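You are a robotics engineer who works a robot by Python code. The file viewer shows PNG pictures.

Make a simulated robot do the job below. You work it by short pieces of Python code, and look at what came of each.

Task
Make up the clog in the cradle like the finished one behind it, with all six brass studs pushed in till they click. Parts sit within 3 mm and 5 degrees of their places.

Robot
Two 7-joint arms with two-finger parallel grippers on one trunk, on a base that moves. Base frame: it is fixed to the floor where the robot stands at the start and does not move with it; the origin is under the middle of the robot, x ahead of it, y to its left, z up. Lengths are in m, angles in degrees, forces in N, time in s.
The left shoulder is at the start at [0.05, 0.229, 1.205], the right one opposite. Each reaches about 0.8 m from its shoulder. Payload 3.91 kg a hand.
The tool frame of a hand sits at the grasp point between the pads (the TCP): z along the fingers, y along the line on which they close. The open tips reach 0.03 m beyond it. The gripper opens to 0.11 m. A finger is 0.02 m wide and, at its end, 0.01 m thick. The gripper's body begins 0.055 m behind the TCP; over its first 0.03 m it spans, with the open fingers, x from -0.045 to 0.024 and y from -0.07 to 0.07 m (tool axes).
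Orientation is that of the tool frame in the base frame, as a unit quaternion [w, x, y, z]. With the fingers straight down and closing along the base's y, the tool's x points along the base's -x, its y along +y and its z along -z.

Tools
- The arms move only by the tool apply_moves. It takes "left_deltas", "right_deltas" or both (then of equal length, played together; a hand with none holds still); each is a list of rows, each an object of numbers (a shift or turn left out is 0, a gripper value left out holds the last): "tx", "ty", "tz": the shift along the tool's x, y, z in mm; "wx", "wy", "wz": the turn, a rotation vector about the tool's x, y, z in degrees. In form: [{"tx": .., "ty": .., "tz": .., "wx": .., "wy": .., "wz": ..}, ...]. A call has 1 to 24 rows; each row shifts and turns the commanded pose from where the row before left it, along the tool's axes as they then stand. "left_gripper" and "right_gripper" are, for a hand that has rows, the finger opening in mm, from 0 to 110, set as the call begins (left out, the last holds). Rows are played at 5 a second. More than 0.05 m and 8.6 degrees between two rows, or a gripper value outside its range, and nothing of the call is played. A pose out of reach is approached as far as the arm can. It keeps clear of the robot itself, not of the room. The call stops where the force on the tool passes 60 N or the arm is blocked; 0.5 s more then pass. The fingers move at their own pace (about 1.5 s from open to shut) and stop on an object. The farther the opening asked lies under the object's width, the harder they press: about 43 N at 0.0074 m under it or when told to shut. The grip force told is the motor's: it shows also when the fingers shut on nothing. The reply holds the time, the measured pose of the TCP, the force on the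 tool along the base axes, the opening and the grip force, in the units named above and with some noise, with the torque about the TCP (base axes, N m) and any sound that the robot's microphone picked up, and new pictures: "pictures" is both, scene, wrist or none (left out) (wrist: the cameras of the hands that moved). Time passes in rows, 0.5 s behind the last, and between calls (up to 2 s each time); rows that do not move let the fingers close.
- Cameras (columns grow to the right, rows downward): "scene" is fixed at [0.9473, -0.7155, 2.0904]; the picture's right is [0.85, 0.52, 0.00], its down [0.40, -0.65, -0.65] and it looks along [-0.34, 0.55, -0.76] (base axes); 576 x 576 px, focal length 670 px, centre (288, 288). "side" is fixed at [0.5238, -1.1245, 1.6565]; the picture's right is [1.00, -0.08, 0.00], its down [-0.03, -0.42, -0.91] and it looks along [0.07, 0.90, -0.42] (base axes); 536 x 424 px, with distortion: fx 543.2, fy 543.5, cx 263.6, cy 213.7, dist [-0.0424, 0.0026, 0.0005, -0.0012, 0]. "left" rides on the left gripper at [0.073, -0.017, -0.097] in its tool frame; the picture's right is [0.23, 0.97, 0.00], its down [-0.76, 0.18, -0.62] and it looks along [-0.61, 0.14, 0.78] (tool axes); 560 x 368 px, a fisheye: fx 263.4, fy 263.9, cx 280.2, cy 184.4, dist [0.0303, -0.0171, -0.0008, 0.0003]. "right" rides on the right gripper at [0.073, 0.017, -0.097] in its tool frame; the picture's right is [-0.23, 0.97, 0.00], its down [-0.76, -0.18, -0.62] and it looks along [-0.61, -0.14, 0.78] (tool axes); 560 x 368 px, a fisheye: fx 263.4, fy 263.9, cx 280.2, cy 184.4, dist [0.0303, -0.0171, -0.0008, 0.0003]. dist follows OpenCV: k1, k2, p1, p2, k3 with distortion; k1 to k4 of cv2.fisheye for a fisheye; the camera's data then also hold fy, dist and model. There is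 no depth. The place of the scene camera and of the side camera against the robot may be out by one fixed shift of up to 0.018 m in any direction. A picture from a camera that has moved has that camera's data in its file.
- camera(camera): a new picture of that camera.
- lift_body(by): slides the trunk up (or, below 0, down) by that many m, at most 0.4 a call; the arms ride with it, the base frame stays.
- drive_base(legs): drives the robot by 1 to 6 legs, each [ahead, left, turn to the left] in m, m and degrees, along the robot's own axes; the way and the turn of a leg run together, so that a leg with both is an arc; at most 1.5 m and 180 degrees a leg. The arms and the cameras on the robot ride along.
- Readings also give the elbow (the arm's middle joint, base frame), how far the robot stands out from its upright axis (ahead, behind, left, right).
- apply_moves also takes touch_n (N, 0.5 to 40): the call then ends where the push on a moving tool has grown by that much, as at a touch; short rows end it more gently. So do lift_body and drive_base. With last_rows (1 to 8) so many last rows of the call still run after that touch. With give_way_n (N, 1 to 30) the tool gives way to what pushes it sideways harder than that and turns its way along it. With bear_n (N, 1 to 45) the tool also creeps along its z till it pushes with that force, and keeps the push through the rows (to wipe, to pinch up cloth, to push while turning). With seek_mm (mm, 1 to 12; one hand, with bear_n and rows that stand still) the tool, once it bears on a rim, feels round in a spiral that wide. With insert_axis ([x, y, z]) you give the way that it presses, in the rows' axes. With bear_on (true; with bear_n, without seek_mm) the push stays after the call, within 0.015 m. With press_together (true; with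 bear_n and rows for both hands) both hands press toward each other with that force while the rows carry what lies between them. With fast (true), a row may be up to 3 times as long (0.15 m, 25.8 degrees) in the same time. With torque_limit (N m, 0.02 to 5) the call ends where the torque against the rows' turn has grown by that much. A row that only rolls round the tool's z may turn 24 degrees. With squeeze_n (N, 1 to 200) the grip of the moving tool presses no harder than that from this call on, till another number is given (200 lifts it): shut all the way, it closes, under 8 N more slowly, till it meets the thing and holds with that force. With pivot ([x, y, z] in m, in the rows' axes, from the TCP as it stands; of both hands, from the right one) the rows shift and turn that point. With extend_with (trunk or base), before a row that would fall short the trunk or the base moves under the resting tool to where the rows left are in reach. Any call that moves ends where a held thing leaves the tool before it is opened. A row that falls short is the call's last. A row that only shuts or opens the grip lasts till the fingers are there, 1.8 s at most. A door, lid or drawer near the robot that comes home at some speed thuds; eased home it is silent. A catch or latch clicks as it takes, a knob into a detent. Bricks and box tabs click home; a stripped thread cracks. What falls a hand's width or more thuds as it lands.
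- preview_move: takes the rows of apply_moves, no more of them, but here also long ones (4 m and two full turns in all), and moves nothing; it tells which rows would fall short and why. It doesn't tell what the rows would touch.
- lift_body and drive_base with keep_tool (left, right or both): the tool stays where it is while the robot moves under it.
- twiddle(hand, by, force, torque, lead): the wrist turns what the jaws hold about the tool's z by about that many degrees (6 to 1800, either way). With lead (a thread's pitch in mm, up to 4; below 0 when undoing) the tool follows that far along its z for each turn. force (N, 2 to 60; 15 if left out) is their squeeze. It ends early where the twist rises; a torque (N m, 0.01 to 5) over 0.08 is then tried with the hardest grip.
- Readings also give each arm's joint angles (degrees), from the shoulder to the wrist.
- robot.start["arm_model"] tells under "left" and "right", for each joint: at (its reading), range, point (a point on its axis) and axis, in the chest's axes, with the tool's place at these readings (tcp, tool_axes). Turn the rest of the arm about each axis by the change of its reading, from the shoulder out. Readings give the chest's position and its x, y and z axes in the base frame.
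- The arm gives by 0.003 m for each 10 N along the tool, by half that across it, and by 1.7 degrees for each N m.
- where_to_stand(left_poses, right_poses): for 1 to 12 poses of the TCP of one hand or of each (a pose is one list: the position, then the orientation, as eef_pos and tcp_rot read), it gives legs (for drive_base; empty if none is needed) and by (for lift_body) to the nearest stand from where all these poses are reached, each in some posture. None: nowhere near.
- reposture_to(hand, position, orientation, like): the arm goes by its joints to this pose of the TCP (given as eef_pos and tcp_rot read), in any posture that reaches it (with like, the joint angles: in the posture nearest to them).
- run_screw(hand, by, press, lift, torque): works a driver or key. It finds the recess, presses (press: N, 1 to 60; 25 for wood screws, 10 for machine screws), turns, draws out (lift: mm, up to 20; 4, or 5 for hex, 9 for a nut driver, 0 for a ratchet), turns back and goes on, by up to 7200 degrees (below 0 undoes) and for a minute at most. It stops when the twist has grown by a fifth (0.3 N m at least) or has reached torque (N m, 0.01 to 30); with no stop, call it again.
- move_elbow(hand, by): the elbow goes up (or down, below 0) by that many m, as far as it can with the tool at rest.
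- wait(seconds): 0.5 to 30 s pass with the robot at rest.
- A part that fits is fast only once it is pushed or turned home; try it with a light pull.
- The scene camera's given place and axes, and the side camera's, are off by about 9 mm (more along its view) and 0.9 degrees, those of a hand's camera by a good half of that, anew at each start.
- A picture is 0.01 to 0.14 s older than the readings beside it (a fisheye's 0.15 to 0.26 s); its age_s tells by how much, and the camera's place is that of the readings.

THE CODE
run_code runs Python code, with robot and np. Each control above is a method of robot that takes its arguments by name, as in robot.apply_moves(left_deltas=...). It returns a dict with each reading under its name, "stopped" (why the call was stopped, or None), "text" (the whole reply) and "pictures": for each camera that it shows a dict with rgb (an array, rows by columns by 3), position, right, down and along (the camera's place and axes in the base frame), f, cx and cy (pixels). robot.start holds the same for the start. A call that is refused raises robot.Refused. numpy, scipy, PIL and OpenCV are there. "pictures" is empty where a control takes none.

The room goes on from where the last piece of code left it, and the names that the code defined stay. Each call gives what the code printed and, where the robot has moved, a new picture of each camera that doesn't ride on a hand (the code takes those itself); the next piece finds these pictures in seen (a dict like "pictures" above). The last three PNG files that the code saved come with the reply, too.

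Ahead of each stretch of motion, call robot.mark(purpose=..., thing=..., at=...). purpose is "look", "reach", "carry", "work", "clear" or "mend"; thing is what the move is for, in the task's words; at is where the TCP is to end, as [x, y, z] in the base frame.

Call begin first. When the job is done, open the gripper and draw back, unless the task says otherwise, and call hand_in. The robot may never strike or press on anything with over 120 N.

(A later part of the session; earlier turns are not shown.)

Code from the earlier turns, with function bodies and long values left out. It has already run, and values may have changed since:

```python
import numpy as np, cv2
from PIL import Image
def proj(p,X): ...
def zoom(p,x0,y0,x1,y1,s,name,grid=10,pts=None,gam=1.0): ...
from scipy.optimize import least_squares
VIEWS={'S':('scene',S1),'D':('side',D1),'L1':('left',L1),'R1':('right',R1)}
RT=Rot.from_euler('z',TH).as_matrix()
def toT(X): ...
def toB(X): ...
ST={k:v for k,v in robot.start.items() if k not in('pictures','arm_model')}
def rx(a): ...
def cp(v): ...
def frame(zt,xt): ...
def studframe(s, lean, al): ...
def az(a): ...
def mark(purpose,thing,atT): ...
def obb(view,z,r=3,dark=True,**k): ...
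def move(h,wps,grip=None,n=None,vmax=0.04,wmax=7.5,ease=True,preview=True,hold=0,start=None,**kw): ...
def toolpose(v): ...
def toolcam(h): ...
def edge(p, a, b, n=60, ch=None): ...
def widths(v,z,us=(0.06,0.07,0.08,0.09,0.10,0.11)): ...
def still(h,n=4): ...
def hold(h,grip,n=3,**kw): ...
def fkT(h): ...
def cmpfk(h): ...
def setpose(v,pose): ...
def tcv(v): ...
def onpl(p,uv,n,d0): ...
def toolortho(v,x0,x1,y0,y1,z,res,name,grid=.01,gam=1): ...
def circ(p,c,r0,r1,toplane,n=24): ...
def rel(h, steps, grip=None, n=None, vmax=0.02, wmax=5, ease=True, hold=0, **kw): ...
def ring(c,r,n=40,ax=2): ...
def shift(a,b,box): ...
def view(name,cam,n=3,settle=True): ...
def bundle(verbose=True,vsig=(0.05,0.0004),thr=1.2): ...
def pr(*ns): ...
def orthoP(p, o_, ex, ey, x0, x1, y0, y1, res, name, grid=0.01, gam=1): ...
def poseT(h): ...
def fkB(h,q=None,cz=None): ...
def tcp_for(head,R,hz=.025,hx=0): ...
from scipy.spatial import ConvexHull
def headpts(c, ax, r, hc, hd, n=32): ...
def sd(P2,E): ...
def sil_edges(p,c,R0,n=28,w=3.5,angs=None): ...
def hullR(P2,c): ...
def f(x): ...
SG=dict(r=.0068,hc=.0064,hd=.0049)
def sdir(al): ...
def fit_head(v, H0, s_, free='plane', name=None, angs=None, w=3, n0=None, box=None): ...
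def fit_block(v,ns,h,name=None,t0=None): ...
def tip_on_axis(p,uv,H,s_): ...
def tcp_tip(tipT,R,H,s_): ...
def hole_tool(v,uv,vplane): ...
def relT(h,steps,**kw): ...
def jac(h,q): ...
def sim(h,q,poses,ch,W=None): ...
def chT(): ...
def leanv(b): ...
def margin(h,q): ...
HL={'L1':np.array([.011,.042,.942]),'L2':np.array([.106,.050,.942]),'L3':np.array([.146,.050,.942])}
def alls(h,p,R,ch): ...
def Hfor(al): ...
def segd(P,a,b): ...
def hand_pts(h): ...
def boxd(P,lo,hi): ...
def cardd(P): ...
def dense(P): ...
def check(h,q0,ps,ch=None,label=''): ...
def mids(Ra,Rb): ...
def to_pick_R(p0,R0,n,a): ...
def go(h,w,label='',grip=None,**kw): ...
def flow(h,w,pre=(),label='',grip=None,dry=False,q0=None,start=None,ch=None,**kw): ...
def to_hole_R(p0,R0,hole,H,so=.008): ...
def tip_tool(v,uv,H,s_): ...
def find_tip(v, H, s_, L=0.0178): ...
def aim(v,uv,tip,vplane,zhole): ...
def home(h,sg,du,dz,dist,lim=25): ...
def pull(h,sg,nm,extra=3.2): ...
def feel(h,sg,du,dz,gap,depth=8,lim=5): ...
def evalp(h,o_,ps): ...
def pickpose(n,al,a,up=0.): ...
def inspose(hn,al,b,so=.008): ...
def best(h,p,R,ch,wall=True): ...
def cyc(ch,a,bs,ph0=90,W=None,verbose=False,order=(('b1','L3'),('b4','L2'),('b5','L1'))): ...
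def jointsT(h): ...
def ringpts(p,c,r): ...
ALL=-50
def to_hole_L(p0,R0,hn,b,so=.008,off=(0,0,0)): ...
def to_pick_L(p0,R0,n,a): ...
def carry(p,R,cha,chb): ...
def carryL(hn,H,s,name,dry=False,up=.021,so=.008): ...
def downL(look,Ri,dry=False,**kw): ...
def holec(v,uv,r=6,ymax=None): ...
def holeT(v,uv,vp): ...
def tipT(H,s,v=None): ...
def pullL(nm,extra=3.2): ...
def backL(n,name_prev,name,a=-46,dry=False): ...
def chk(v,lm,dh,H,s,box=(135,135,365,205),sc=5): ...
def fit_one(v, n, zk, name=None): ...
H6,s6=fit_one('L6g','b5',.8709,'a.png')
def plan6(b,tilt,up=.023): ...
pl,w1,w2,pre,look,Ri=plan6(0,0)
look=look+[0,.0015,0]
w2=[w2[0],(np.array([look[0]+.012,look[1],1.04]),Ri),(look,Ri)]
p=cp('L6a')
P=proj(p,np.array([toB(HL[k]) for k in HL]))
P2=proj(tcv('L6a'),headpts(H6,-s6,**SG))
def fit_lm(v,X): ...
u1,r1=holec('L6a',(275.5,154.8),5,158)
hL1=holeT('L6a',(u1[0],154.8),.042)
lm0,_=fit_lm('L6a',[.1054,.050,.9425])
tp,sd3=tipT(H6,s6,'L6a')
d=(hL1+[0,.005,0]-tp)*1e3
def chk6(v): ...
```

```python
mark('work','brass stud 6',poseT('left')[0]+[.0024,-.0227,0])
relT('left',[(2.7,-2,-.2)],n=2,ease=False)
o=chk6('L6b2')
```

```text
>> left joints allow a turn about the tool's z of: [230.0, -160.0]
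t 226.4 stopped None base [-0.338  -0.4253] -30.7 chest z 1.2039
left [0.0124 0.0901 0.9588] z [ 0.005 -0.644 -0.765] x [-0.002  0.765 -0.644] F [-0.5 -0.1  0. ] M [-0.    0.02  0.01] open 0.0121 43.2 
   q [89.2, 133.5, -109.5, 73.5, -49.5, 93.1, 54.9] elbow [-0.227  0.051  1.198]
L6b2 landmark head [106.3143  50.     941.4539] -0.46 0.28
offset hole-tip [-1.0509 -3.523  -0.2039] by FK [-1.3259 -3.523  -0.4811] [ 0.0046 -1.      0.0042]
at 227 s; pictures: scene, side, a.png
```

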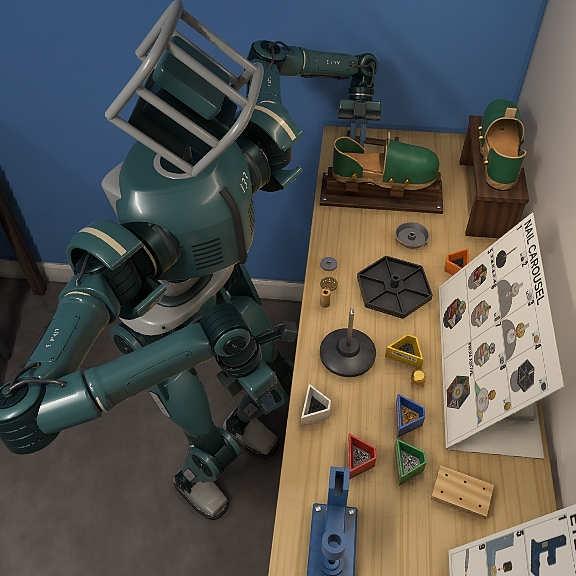

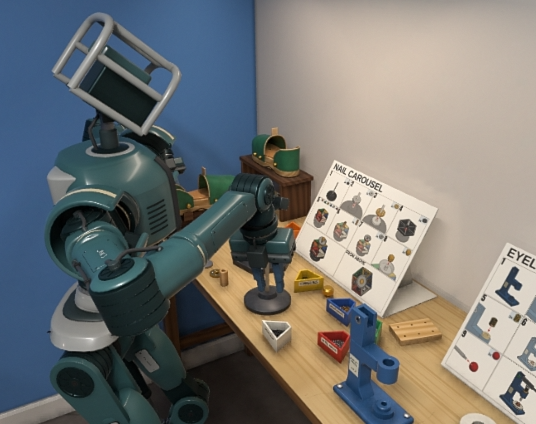

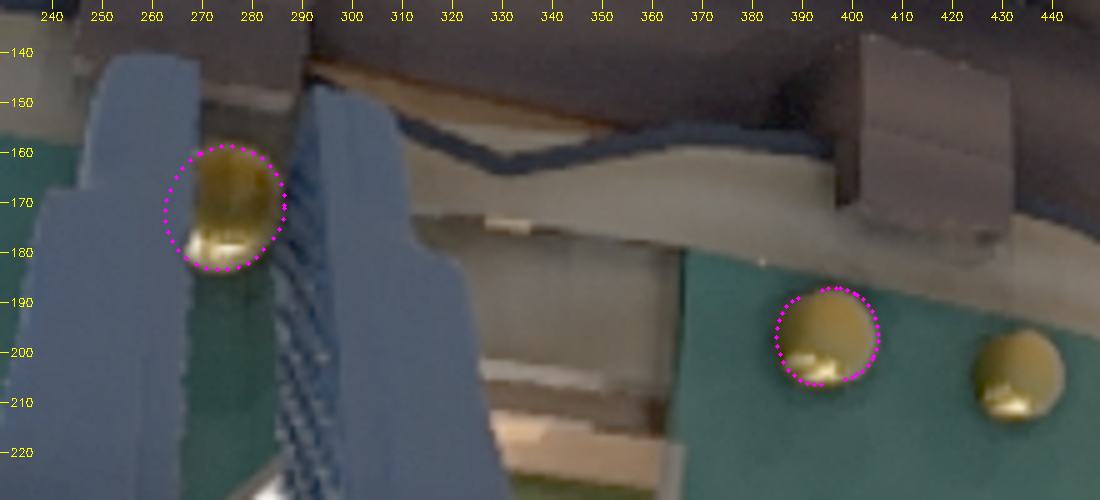

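```python
print(feel('left',-1,-.5,-.2,3.5,depth=7.5))
o=chk6('L6d')
```

```text
>> left joints allow a turn about the tool's z of: [240.0, -160.0]
t 229.4 stopped None base [-0.338  -0.4253] -30.7 chest z 1.2039
left [0.0123 0.0796 0.9588] z [ 0.005 -0.645 -0.764] x [-0.002  0.764 -0.645] F [-2.1  2.1  0.3] M [ 0.03  0.04 -0.08] open 0.0121 43.1 
   q [88.6, 134.5, -109.3, 76.7, -49.3, 91.6, 56.4] elbow [-0.229  0.05   1.202]
moved [ -0.1069 -10.5337  -0.0159]
None
L6d landmark head [105.8281  50.     941.5333] -0.07 0.16
offset hole-tip [-1.3131  6.8893  0.1402] by FK [-1.102   6.8893 -0.2164] [ 0.0024 -1.      0.0026]
at 230 s; pictures: scene, side, a.png
```

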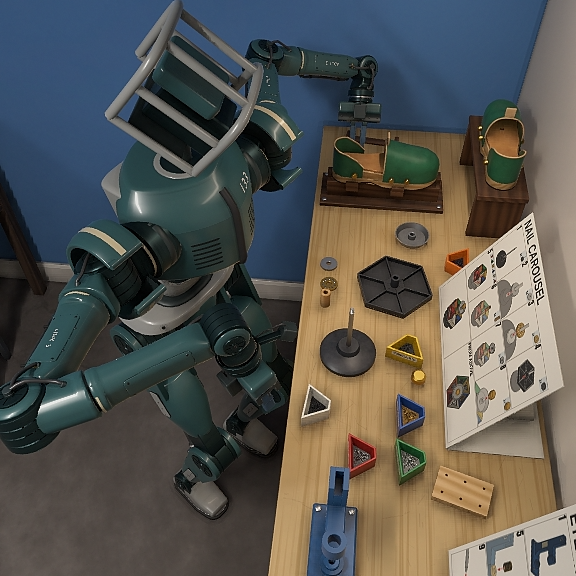

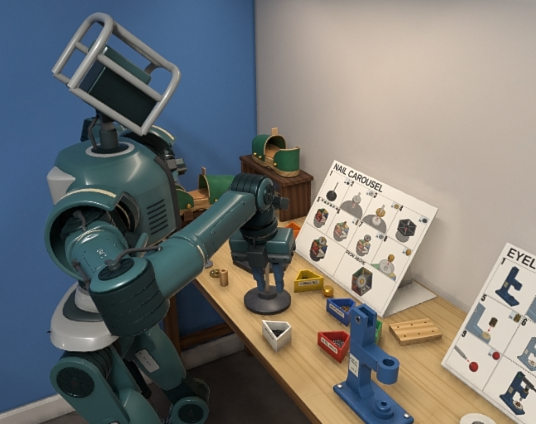

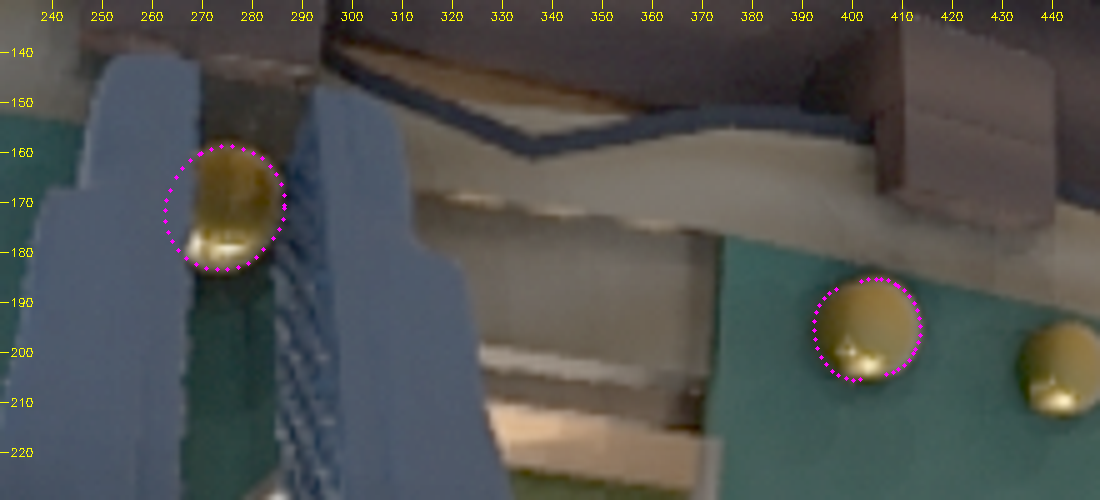

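```python
ok=home('left',-1,-1.2,0,17); print(ok)
if ok: pullL('L60',extra=3.0)
```

```text
>> left joints allow a turn about the tool's z of: [240.0, -170.0]
>> heard: snap
t 232.2 stopped None base [-0.3379 -0.4252] -30.7 chest z 1.2015
left [0.0109 0.0671 0.9595] z [ 0.006 -0.636 -0.772] x [-0.002  0.772 -0.636] F [-0.5 12.5  0.8] M [ 0.13 -0.   -0.04] open 0.0121 42.4 
   q [87.8, 136.3, -108.2, 81.3, -49.9, 89.8, 58.8] elbow [-0.237  0.05   1.201]
moved [ -1.4518 -12.5528   0.8487]
True
>> left joints allow a turn about the tool's z of: [240.0, -170.0]
t 234.3 stopped None base [-0.338  -0.4253] -30.7 chest z 1.2015
left [0.0115 0.0697 0.9585] z [ 0.003 -0.645 -0.764] x [ 0.003  0.764 -0.645] F [-0.7 -2.8  0.8] M [ 0.03 -0.05 -0.14] open 0.0121 43.0 
   q [88.1, 135.6, -108.7, 79.8, -49.4, 90.6, 57.7] elbow [-0.233  0.051  1.2  ]
moved [ 0.599   2.5647 -0.8583] mean force [-0.5474 -2.0693 -0.49  ]
at 234 s; pictures: scene, side, a.png
```

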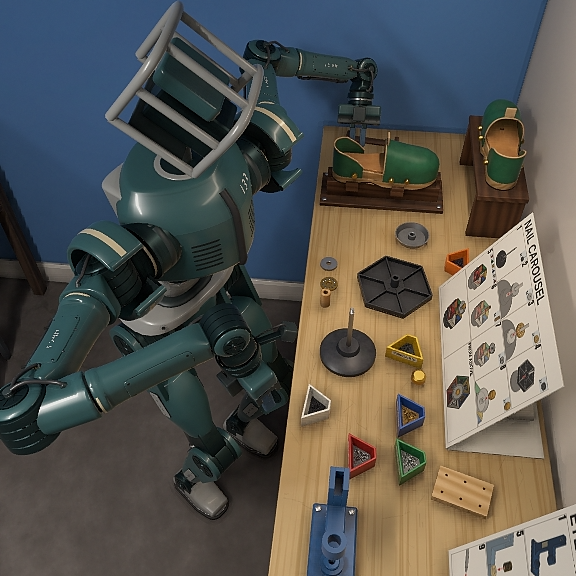

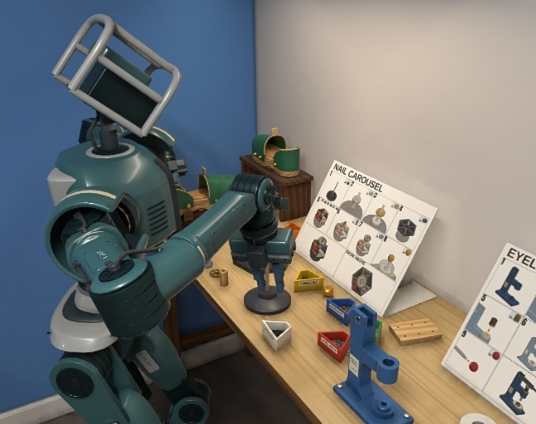

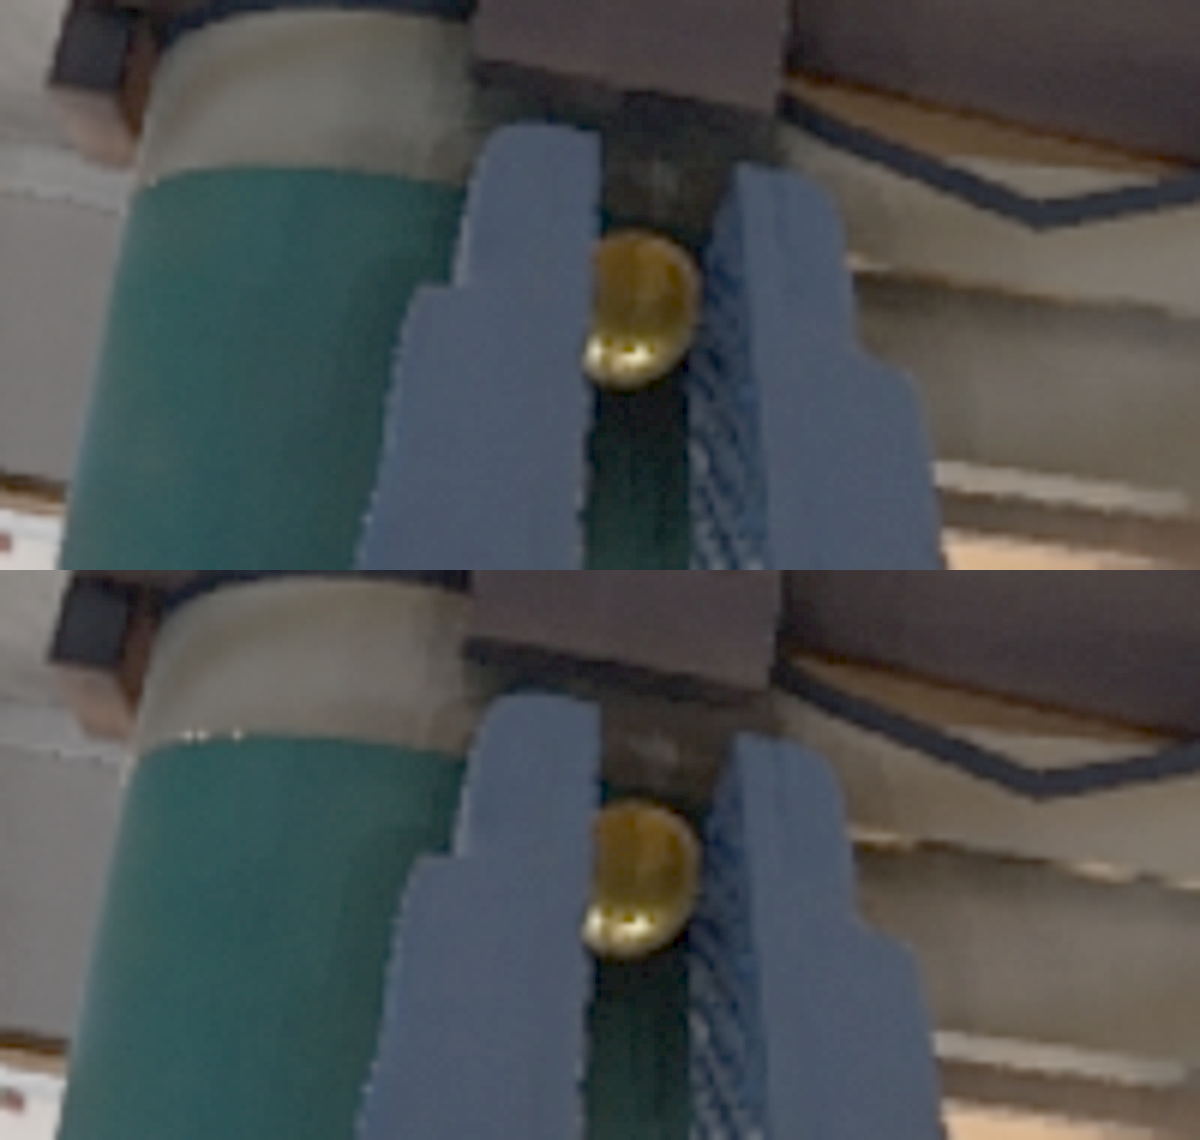

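```python
p0,R0=poseT('left')
for pe,ze,xe in(((.07,.05,1.14),(.1,-.5,-.86),(.1,.86,-.5)),((.09,.03,1.15),(.25,-.45,-.86),(.3,.86,-.4)),((.1,.02,1.15),(.3,-.3,-.9),(.5,.8,-.2)),((.12,0,1.15),(.4,-.15,-.9),(.8,.5,.2))):
    Re=frame(ze,xe); pe=np.array(pe); m_=mids(R0,Re); pl=[(p0+[0,.006,.002],R0),(p0+[0,.015,.012],R0)]
    w=[(p0+[.004,.022,.06],R0),(np.array([.035,.085,1.09]),m_(.35)),(pe,Re)]
    q=flow('left',w,pre=pl,dry=True,label=str(pe))
    X=np.array([HL['L1'],HL['L2'],HL['L3'],[.012,-.035,.943],[.146,-.043,.943],[.22,0,.96]]); print(proj(tcv('L6d'),(X-pe)@Re).round().tolist())
```

```text
[0.07 0.05 1.14] step 45 mm 4.2 deg 8 rows; end q [ 72 137 -73  87 -46  97  73] elbow [-0.23  0.04  1.27] err 0.0 maxdq 8 {'rod-arm': 330, 'rod-hand': 561, 'card': 421, 'wall': 40, 'bins': 159, 'clog': 0, 'press': 908, 'model': 179, 'limit': 10}
[[210.0, -7.0], [309.0, -4.0], [349.0, 3.0], [212.0, 51.0], [323.0, 66.0], [395.0, 62.0]]
[0.09 0.03 1.15] step 43 mm 7.1 deg 9 rows; end q [ 76 139 -70  95 -49  89  67] elbow [-0.24  0.04  1.26] err 0.0 maxdq 8 {'rod-arm': 330, 'rod-hand': 548, 'card': 397, 'wall': 40, 'bins': 159, 'clog': 0, 'press': 889, 'model': 172, 'limit': 8}
[[142.0, 9.0], [237.0, -18.0], [278.0, -23.0], [162.0, 66.0], [275.0, 50.0], [345.0, 23.0]]
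[0.1  0.02 1.15] step 38 mm 7.0 deg 11 rows; end q [ 77 140 -68 102 -58  84  59] elbow [-0.25  0.04  1.26] err 0.0 maxdq 8 {'rod-arm': 330, 'rod-hand': 539, 'card': 383, 'wall': 40, 'bins': 159, 'clog': 0, 'press': 876, 'model': 162, 'limit': 7}
[[124.0, 68.0], [201.0, 21.0], [237.0, 6.0], [158.0, 118.0], [260.0, 76.0], [315.0, 30.0]]
[0.12 0.   1.15] step 31 mm 7.5 deg 15 rows; end q [ 81 138 -66 111 -71  80  38] elbow [-0.25  0.04  1.24] err 0.0 maxdq 6 {'rod-arm': 330, 'rod-hand': 516, 'card': 357, 'wall': 41, 'bins': 159, 'clog': 0, 'press': 842, 'model': 147, 'limit': 6}
[[135.0, 171.0], [170.0, 103.0], [191.0, 74.0], [186.0, 199.0], [251.0, 118.0], [267.0, 50.0]]
at 234 s; pictures: none, as the robot has not moved
```

```python
Re=frame((.36,-.21,-.91),(.7,.64,.1)); pe=np.array([.11,.005,1.16]); m_=mids(R0,Re)
mark('clear','brass stud 6',pe); hold('left',36,1)
p0,R0=poseT('left'); pl=[(p0+[0,.006,.002],R0),(p0+[0,.015,.012],R0)]
flow('left',[(p0+[.004,.022,.06],R0),(np.array([.04,.085,1.095]),m_(.3)),(pe,Re)],pre=pl,label='withdraw')
a=view('endL','left'); Image.fromarray((255*(a['rgb']/255.)**.75).astype(np.uint8)).resize((1400,920),Image.BICUBIC).save('a.png')
b=view('endS','scene',n=6,settle=False); zoom(b,310,85,545,225,6,'b.png',gam=.8)
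c=view('endD','side',n=6,settle=False); zoom(c,160,115,320,245,7,'c.png',gam=.7)
```

```text
>> left joints allow a turn about the tool's z of: [240.0, -170.0]
t 235.1 stopped None base [-0.338  -0.4253] -30.7 chest z 1.2015
left [0.0113 0.0704 0.958 ] z [ 0.005 -0.645 -0.764] x [ 0.002  0.764 -0.645] F [ 0.1  1.1 -1.1] M [ 0.    0.   -0.04] open 0.0362 0.1 
   q [88.2, 135.6, -108.8, 79.6, -49.4, 90.6, 57.6] elbow [-0.233  0.051  1.2  ]
withdraw step 37 mm 7.8 deg 13 rows; end q [ 80 139 -64 108 -66  83  46] elbow [-0.25  0.04  1.25] err 0.0 maxdq 8 {'rod-arm': 330, 'rod-hand': 523, 'card': 368, 'wall': 40, 'bins': 159, 'clog': 0, 'press': 858, 'model': 154, 'limit': 8}
>> left joints allow a turn about the tool's z of: [220.0, -130.0]
t 238.2 stopped None base [-0.338  -0.4253] -30.7 chest z 1.2043
left [0.111  0.0026 1.1592] z [ 0.356 -0.204 -0.912] x [0.723 0.678 0.13 ] F [-0.2  0.8 -0.3] M [0.02 0.   0.03] open 0.0362 0.1 
   q [79.8, 138.4, -64.8, 108.4, -66.3, 82.8, 46.6] elbow [-0.245  0.042  1.252]
at 239 s; pictures: scene, side, a.png, b.png, c.png
```

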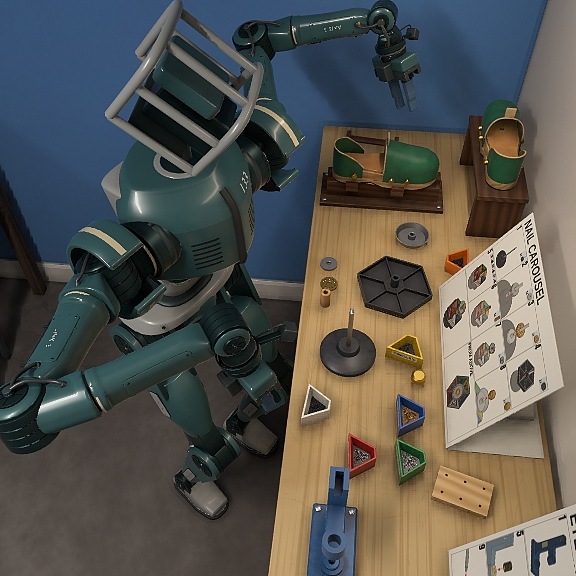

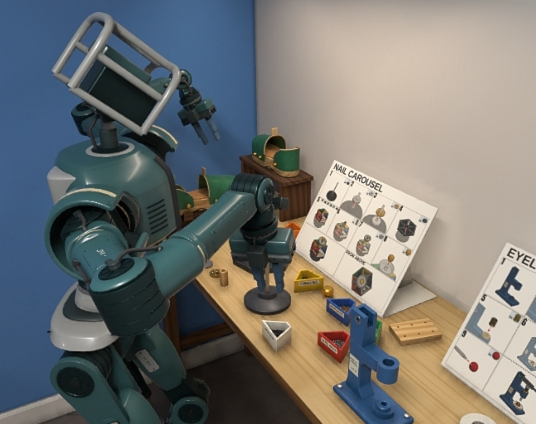

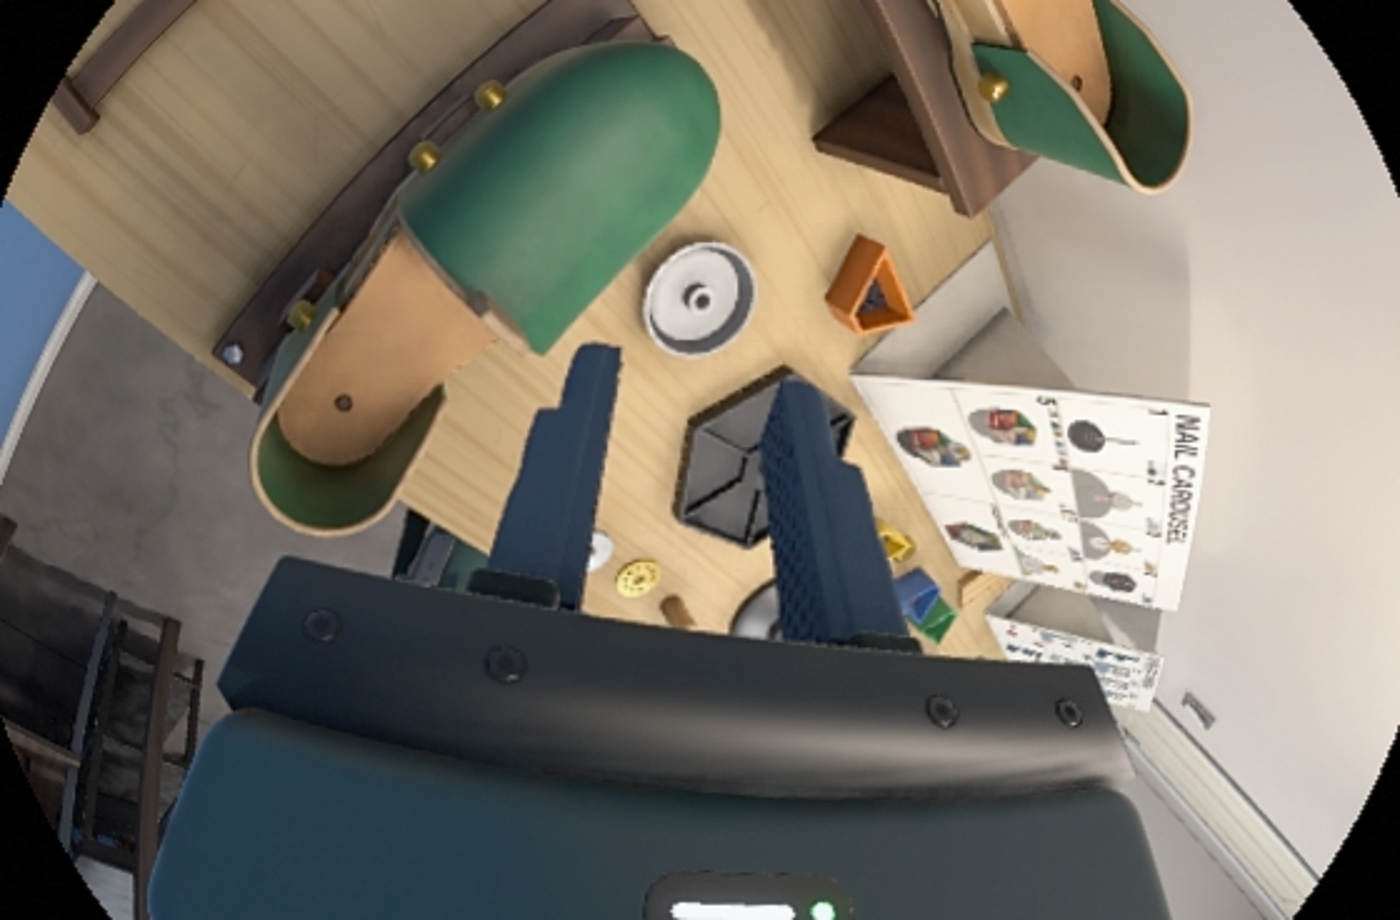

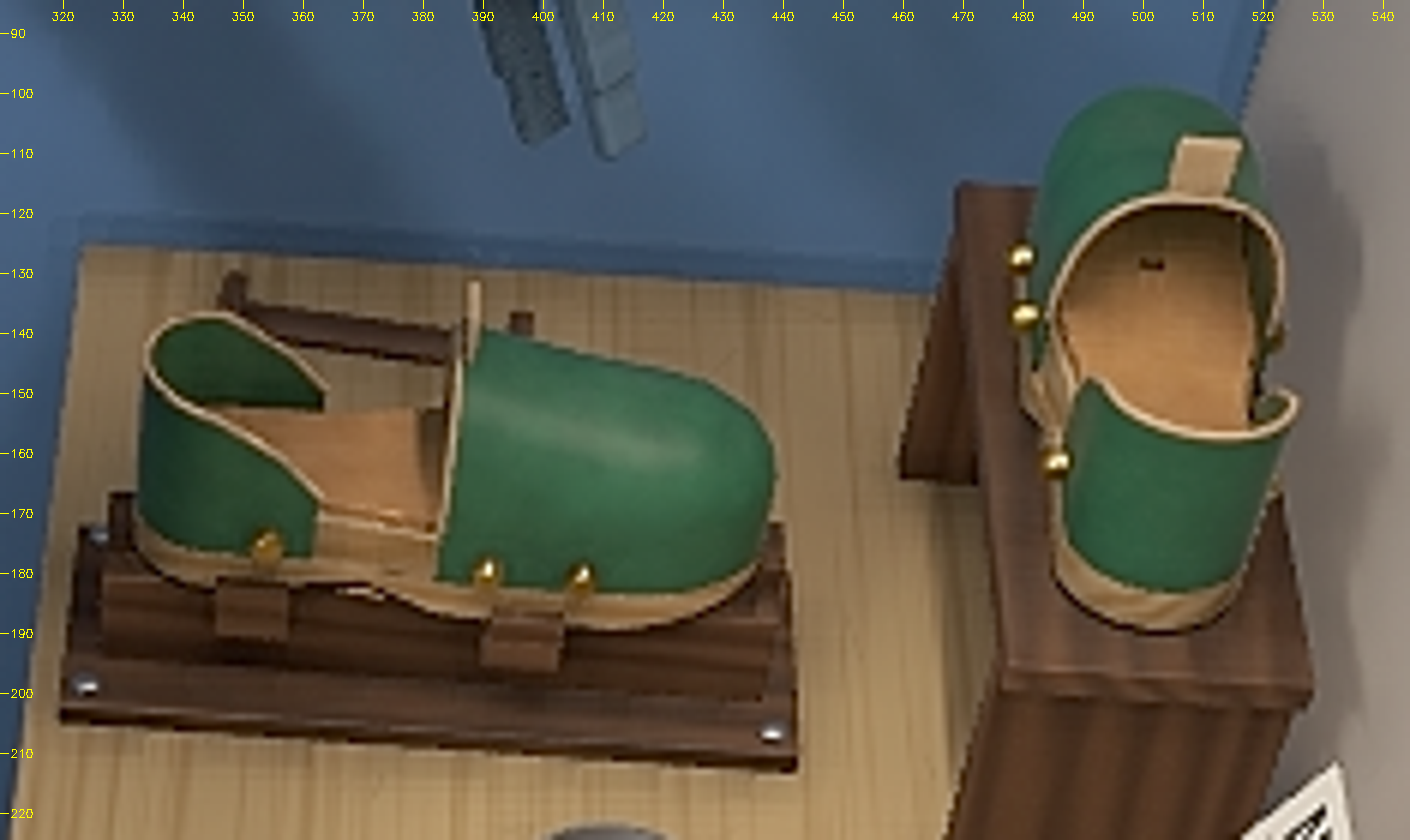

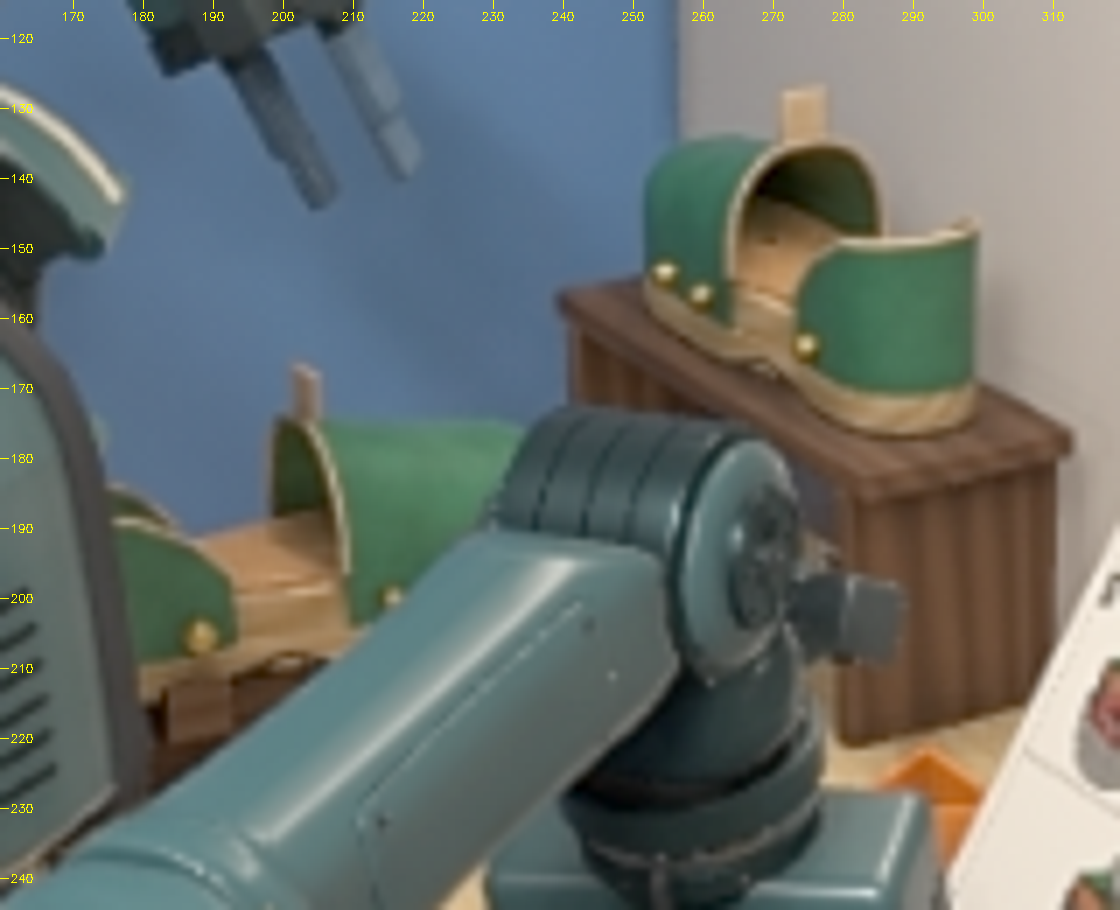

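```python
s0=np.asarray(robot.start['pictures']['scene']['rgb']); s1=VIEWS['endS'][1]['rgb']
A=np.hstack([s0[80:576,265:576],s1[80:576,265:576]]); Image.fromarray(A.astype(np.uint8)).resize((A.shape[1]*2,A.shape[0]*2),Image.BICUBIC).save('a.png')
p=cp('endL'); P=np.vstack([(lambda P2:P2[ConvexHull(P2).vertices])(proj(p,headpts(toB(X),RT@np.array([0,1.,0]),**SG))) for X in([.0115,.042,.9422],[.1054,.050,.9422],[.1454,.050,.9422])])
zoom(p,95,15,235,150,8,'b.png',pts=P[::2],gam=.65)
```

```text
at 239 s; pictures: a.png, b.png
```

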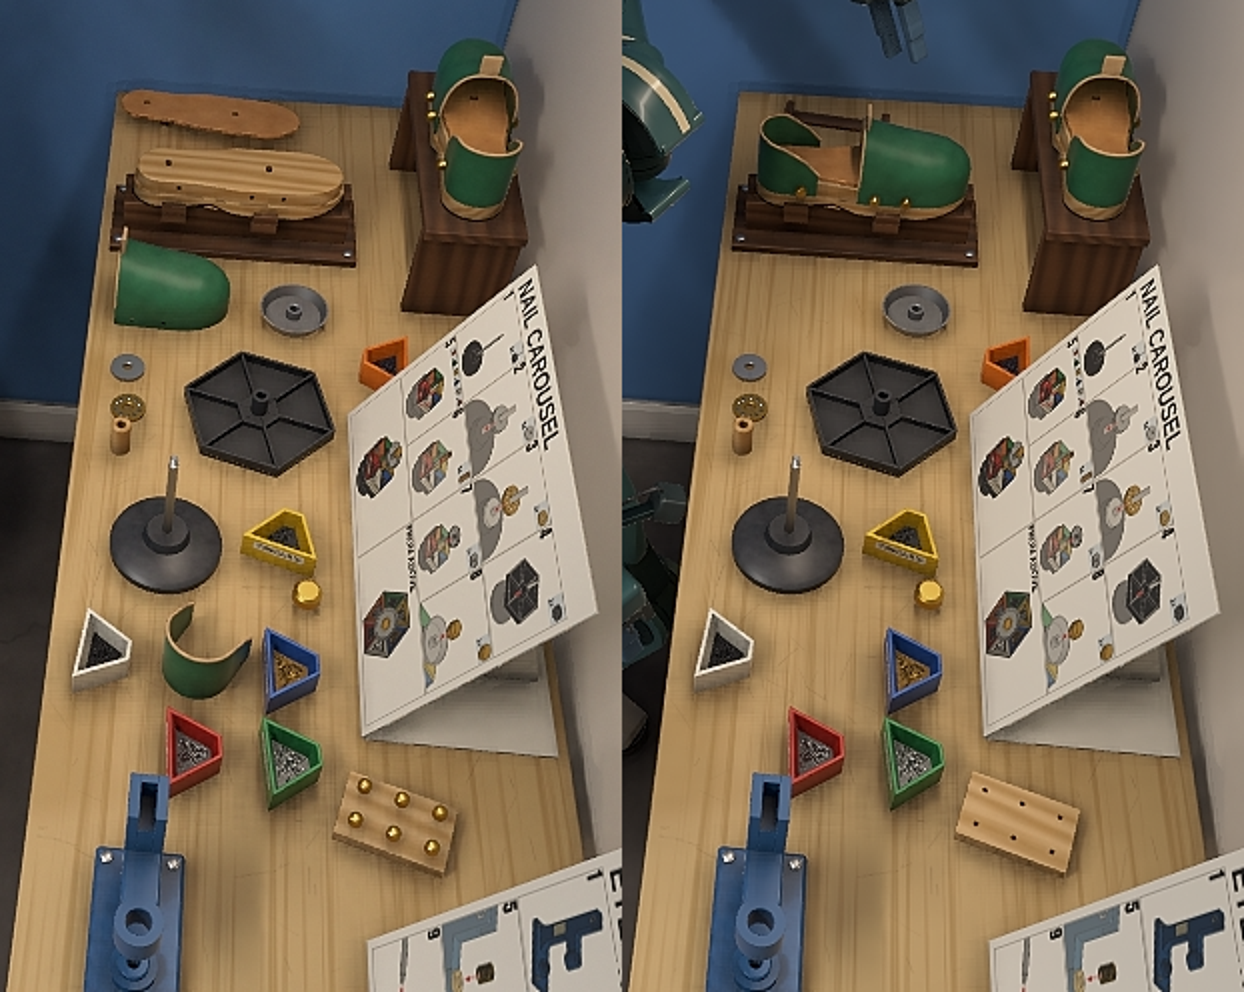

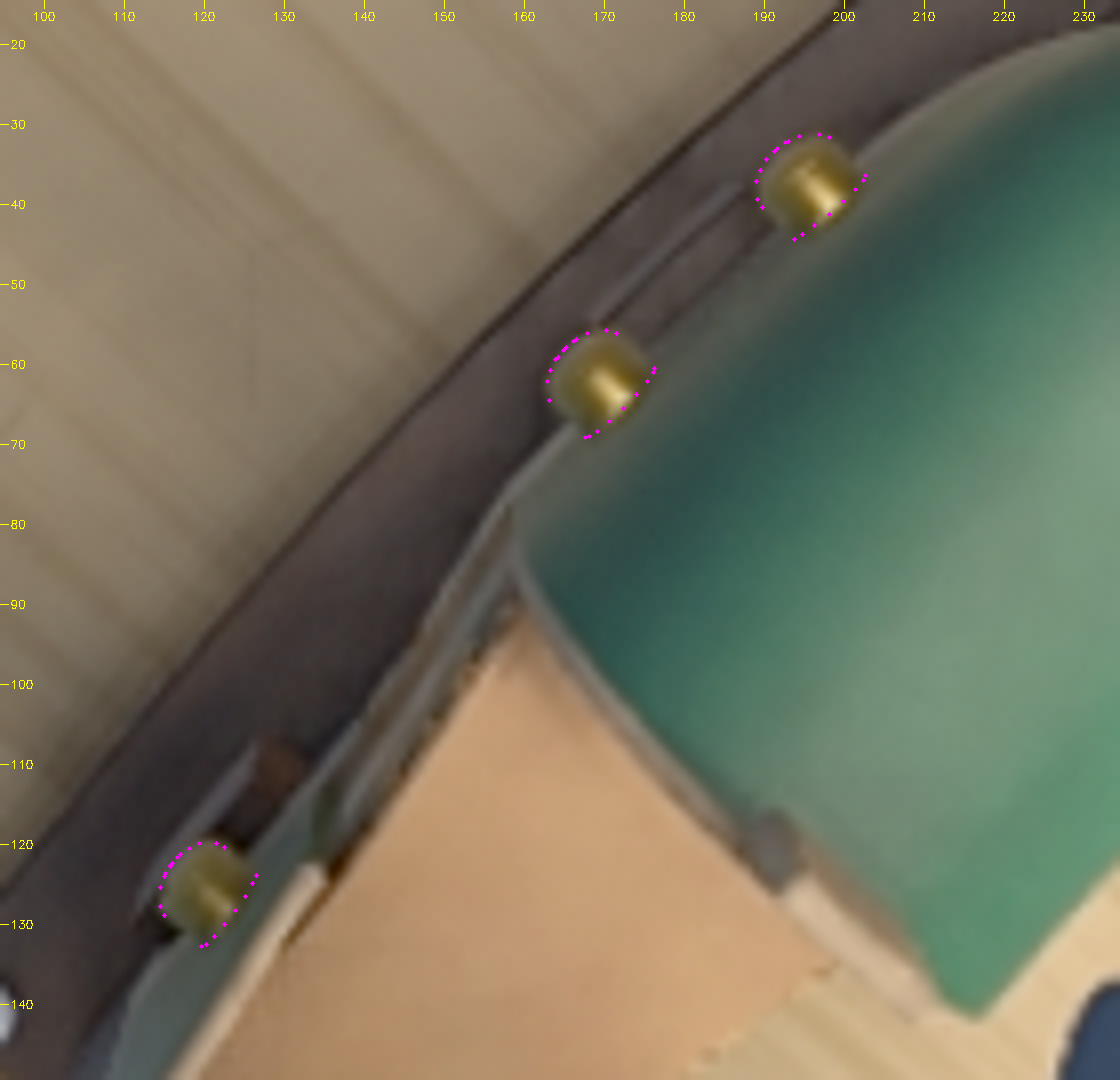

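Request:
hand_in()

```text
Handed in.
```

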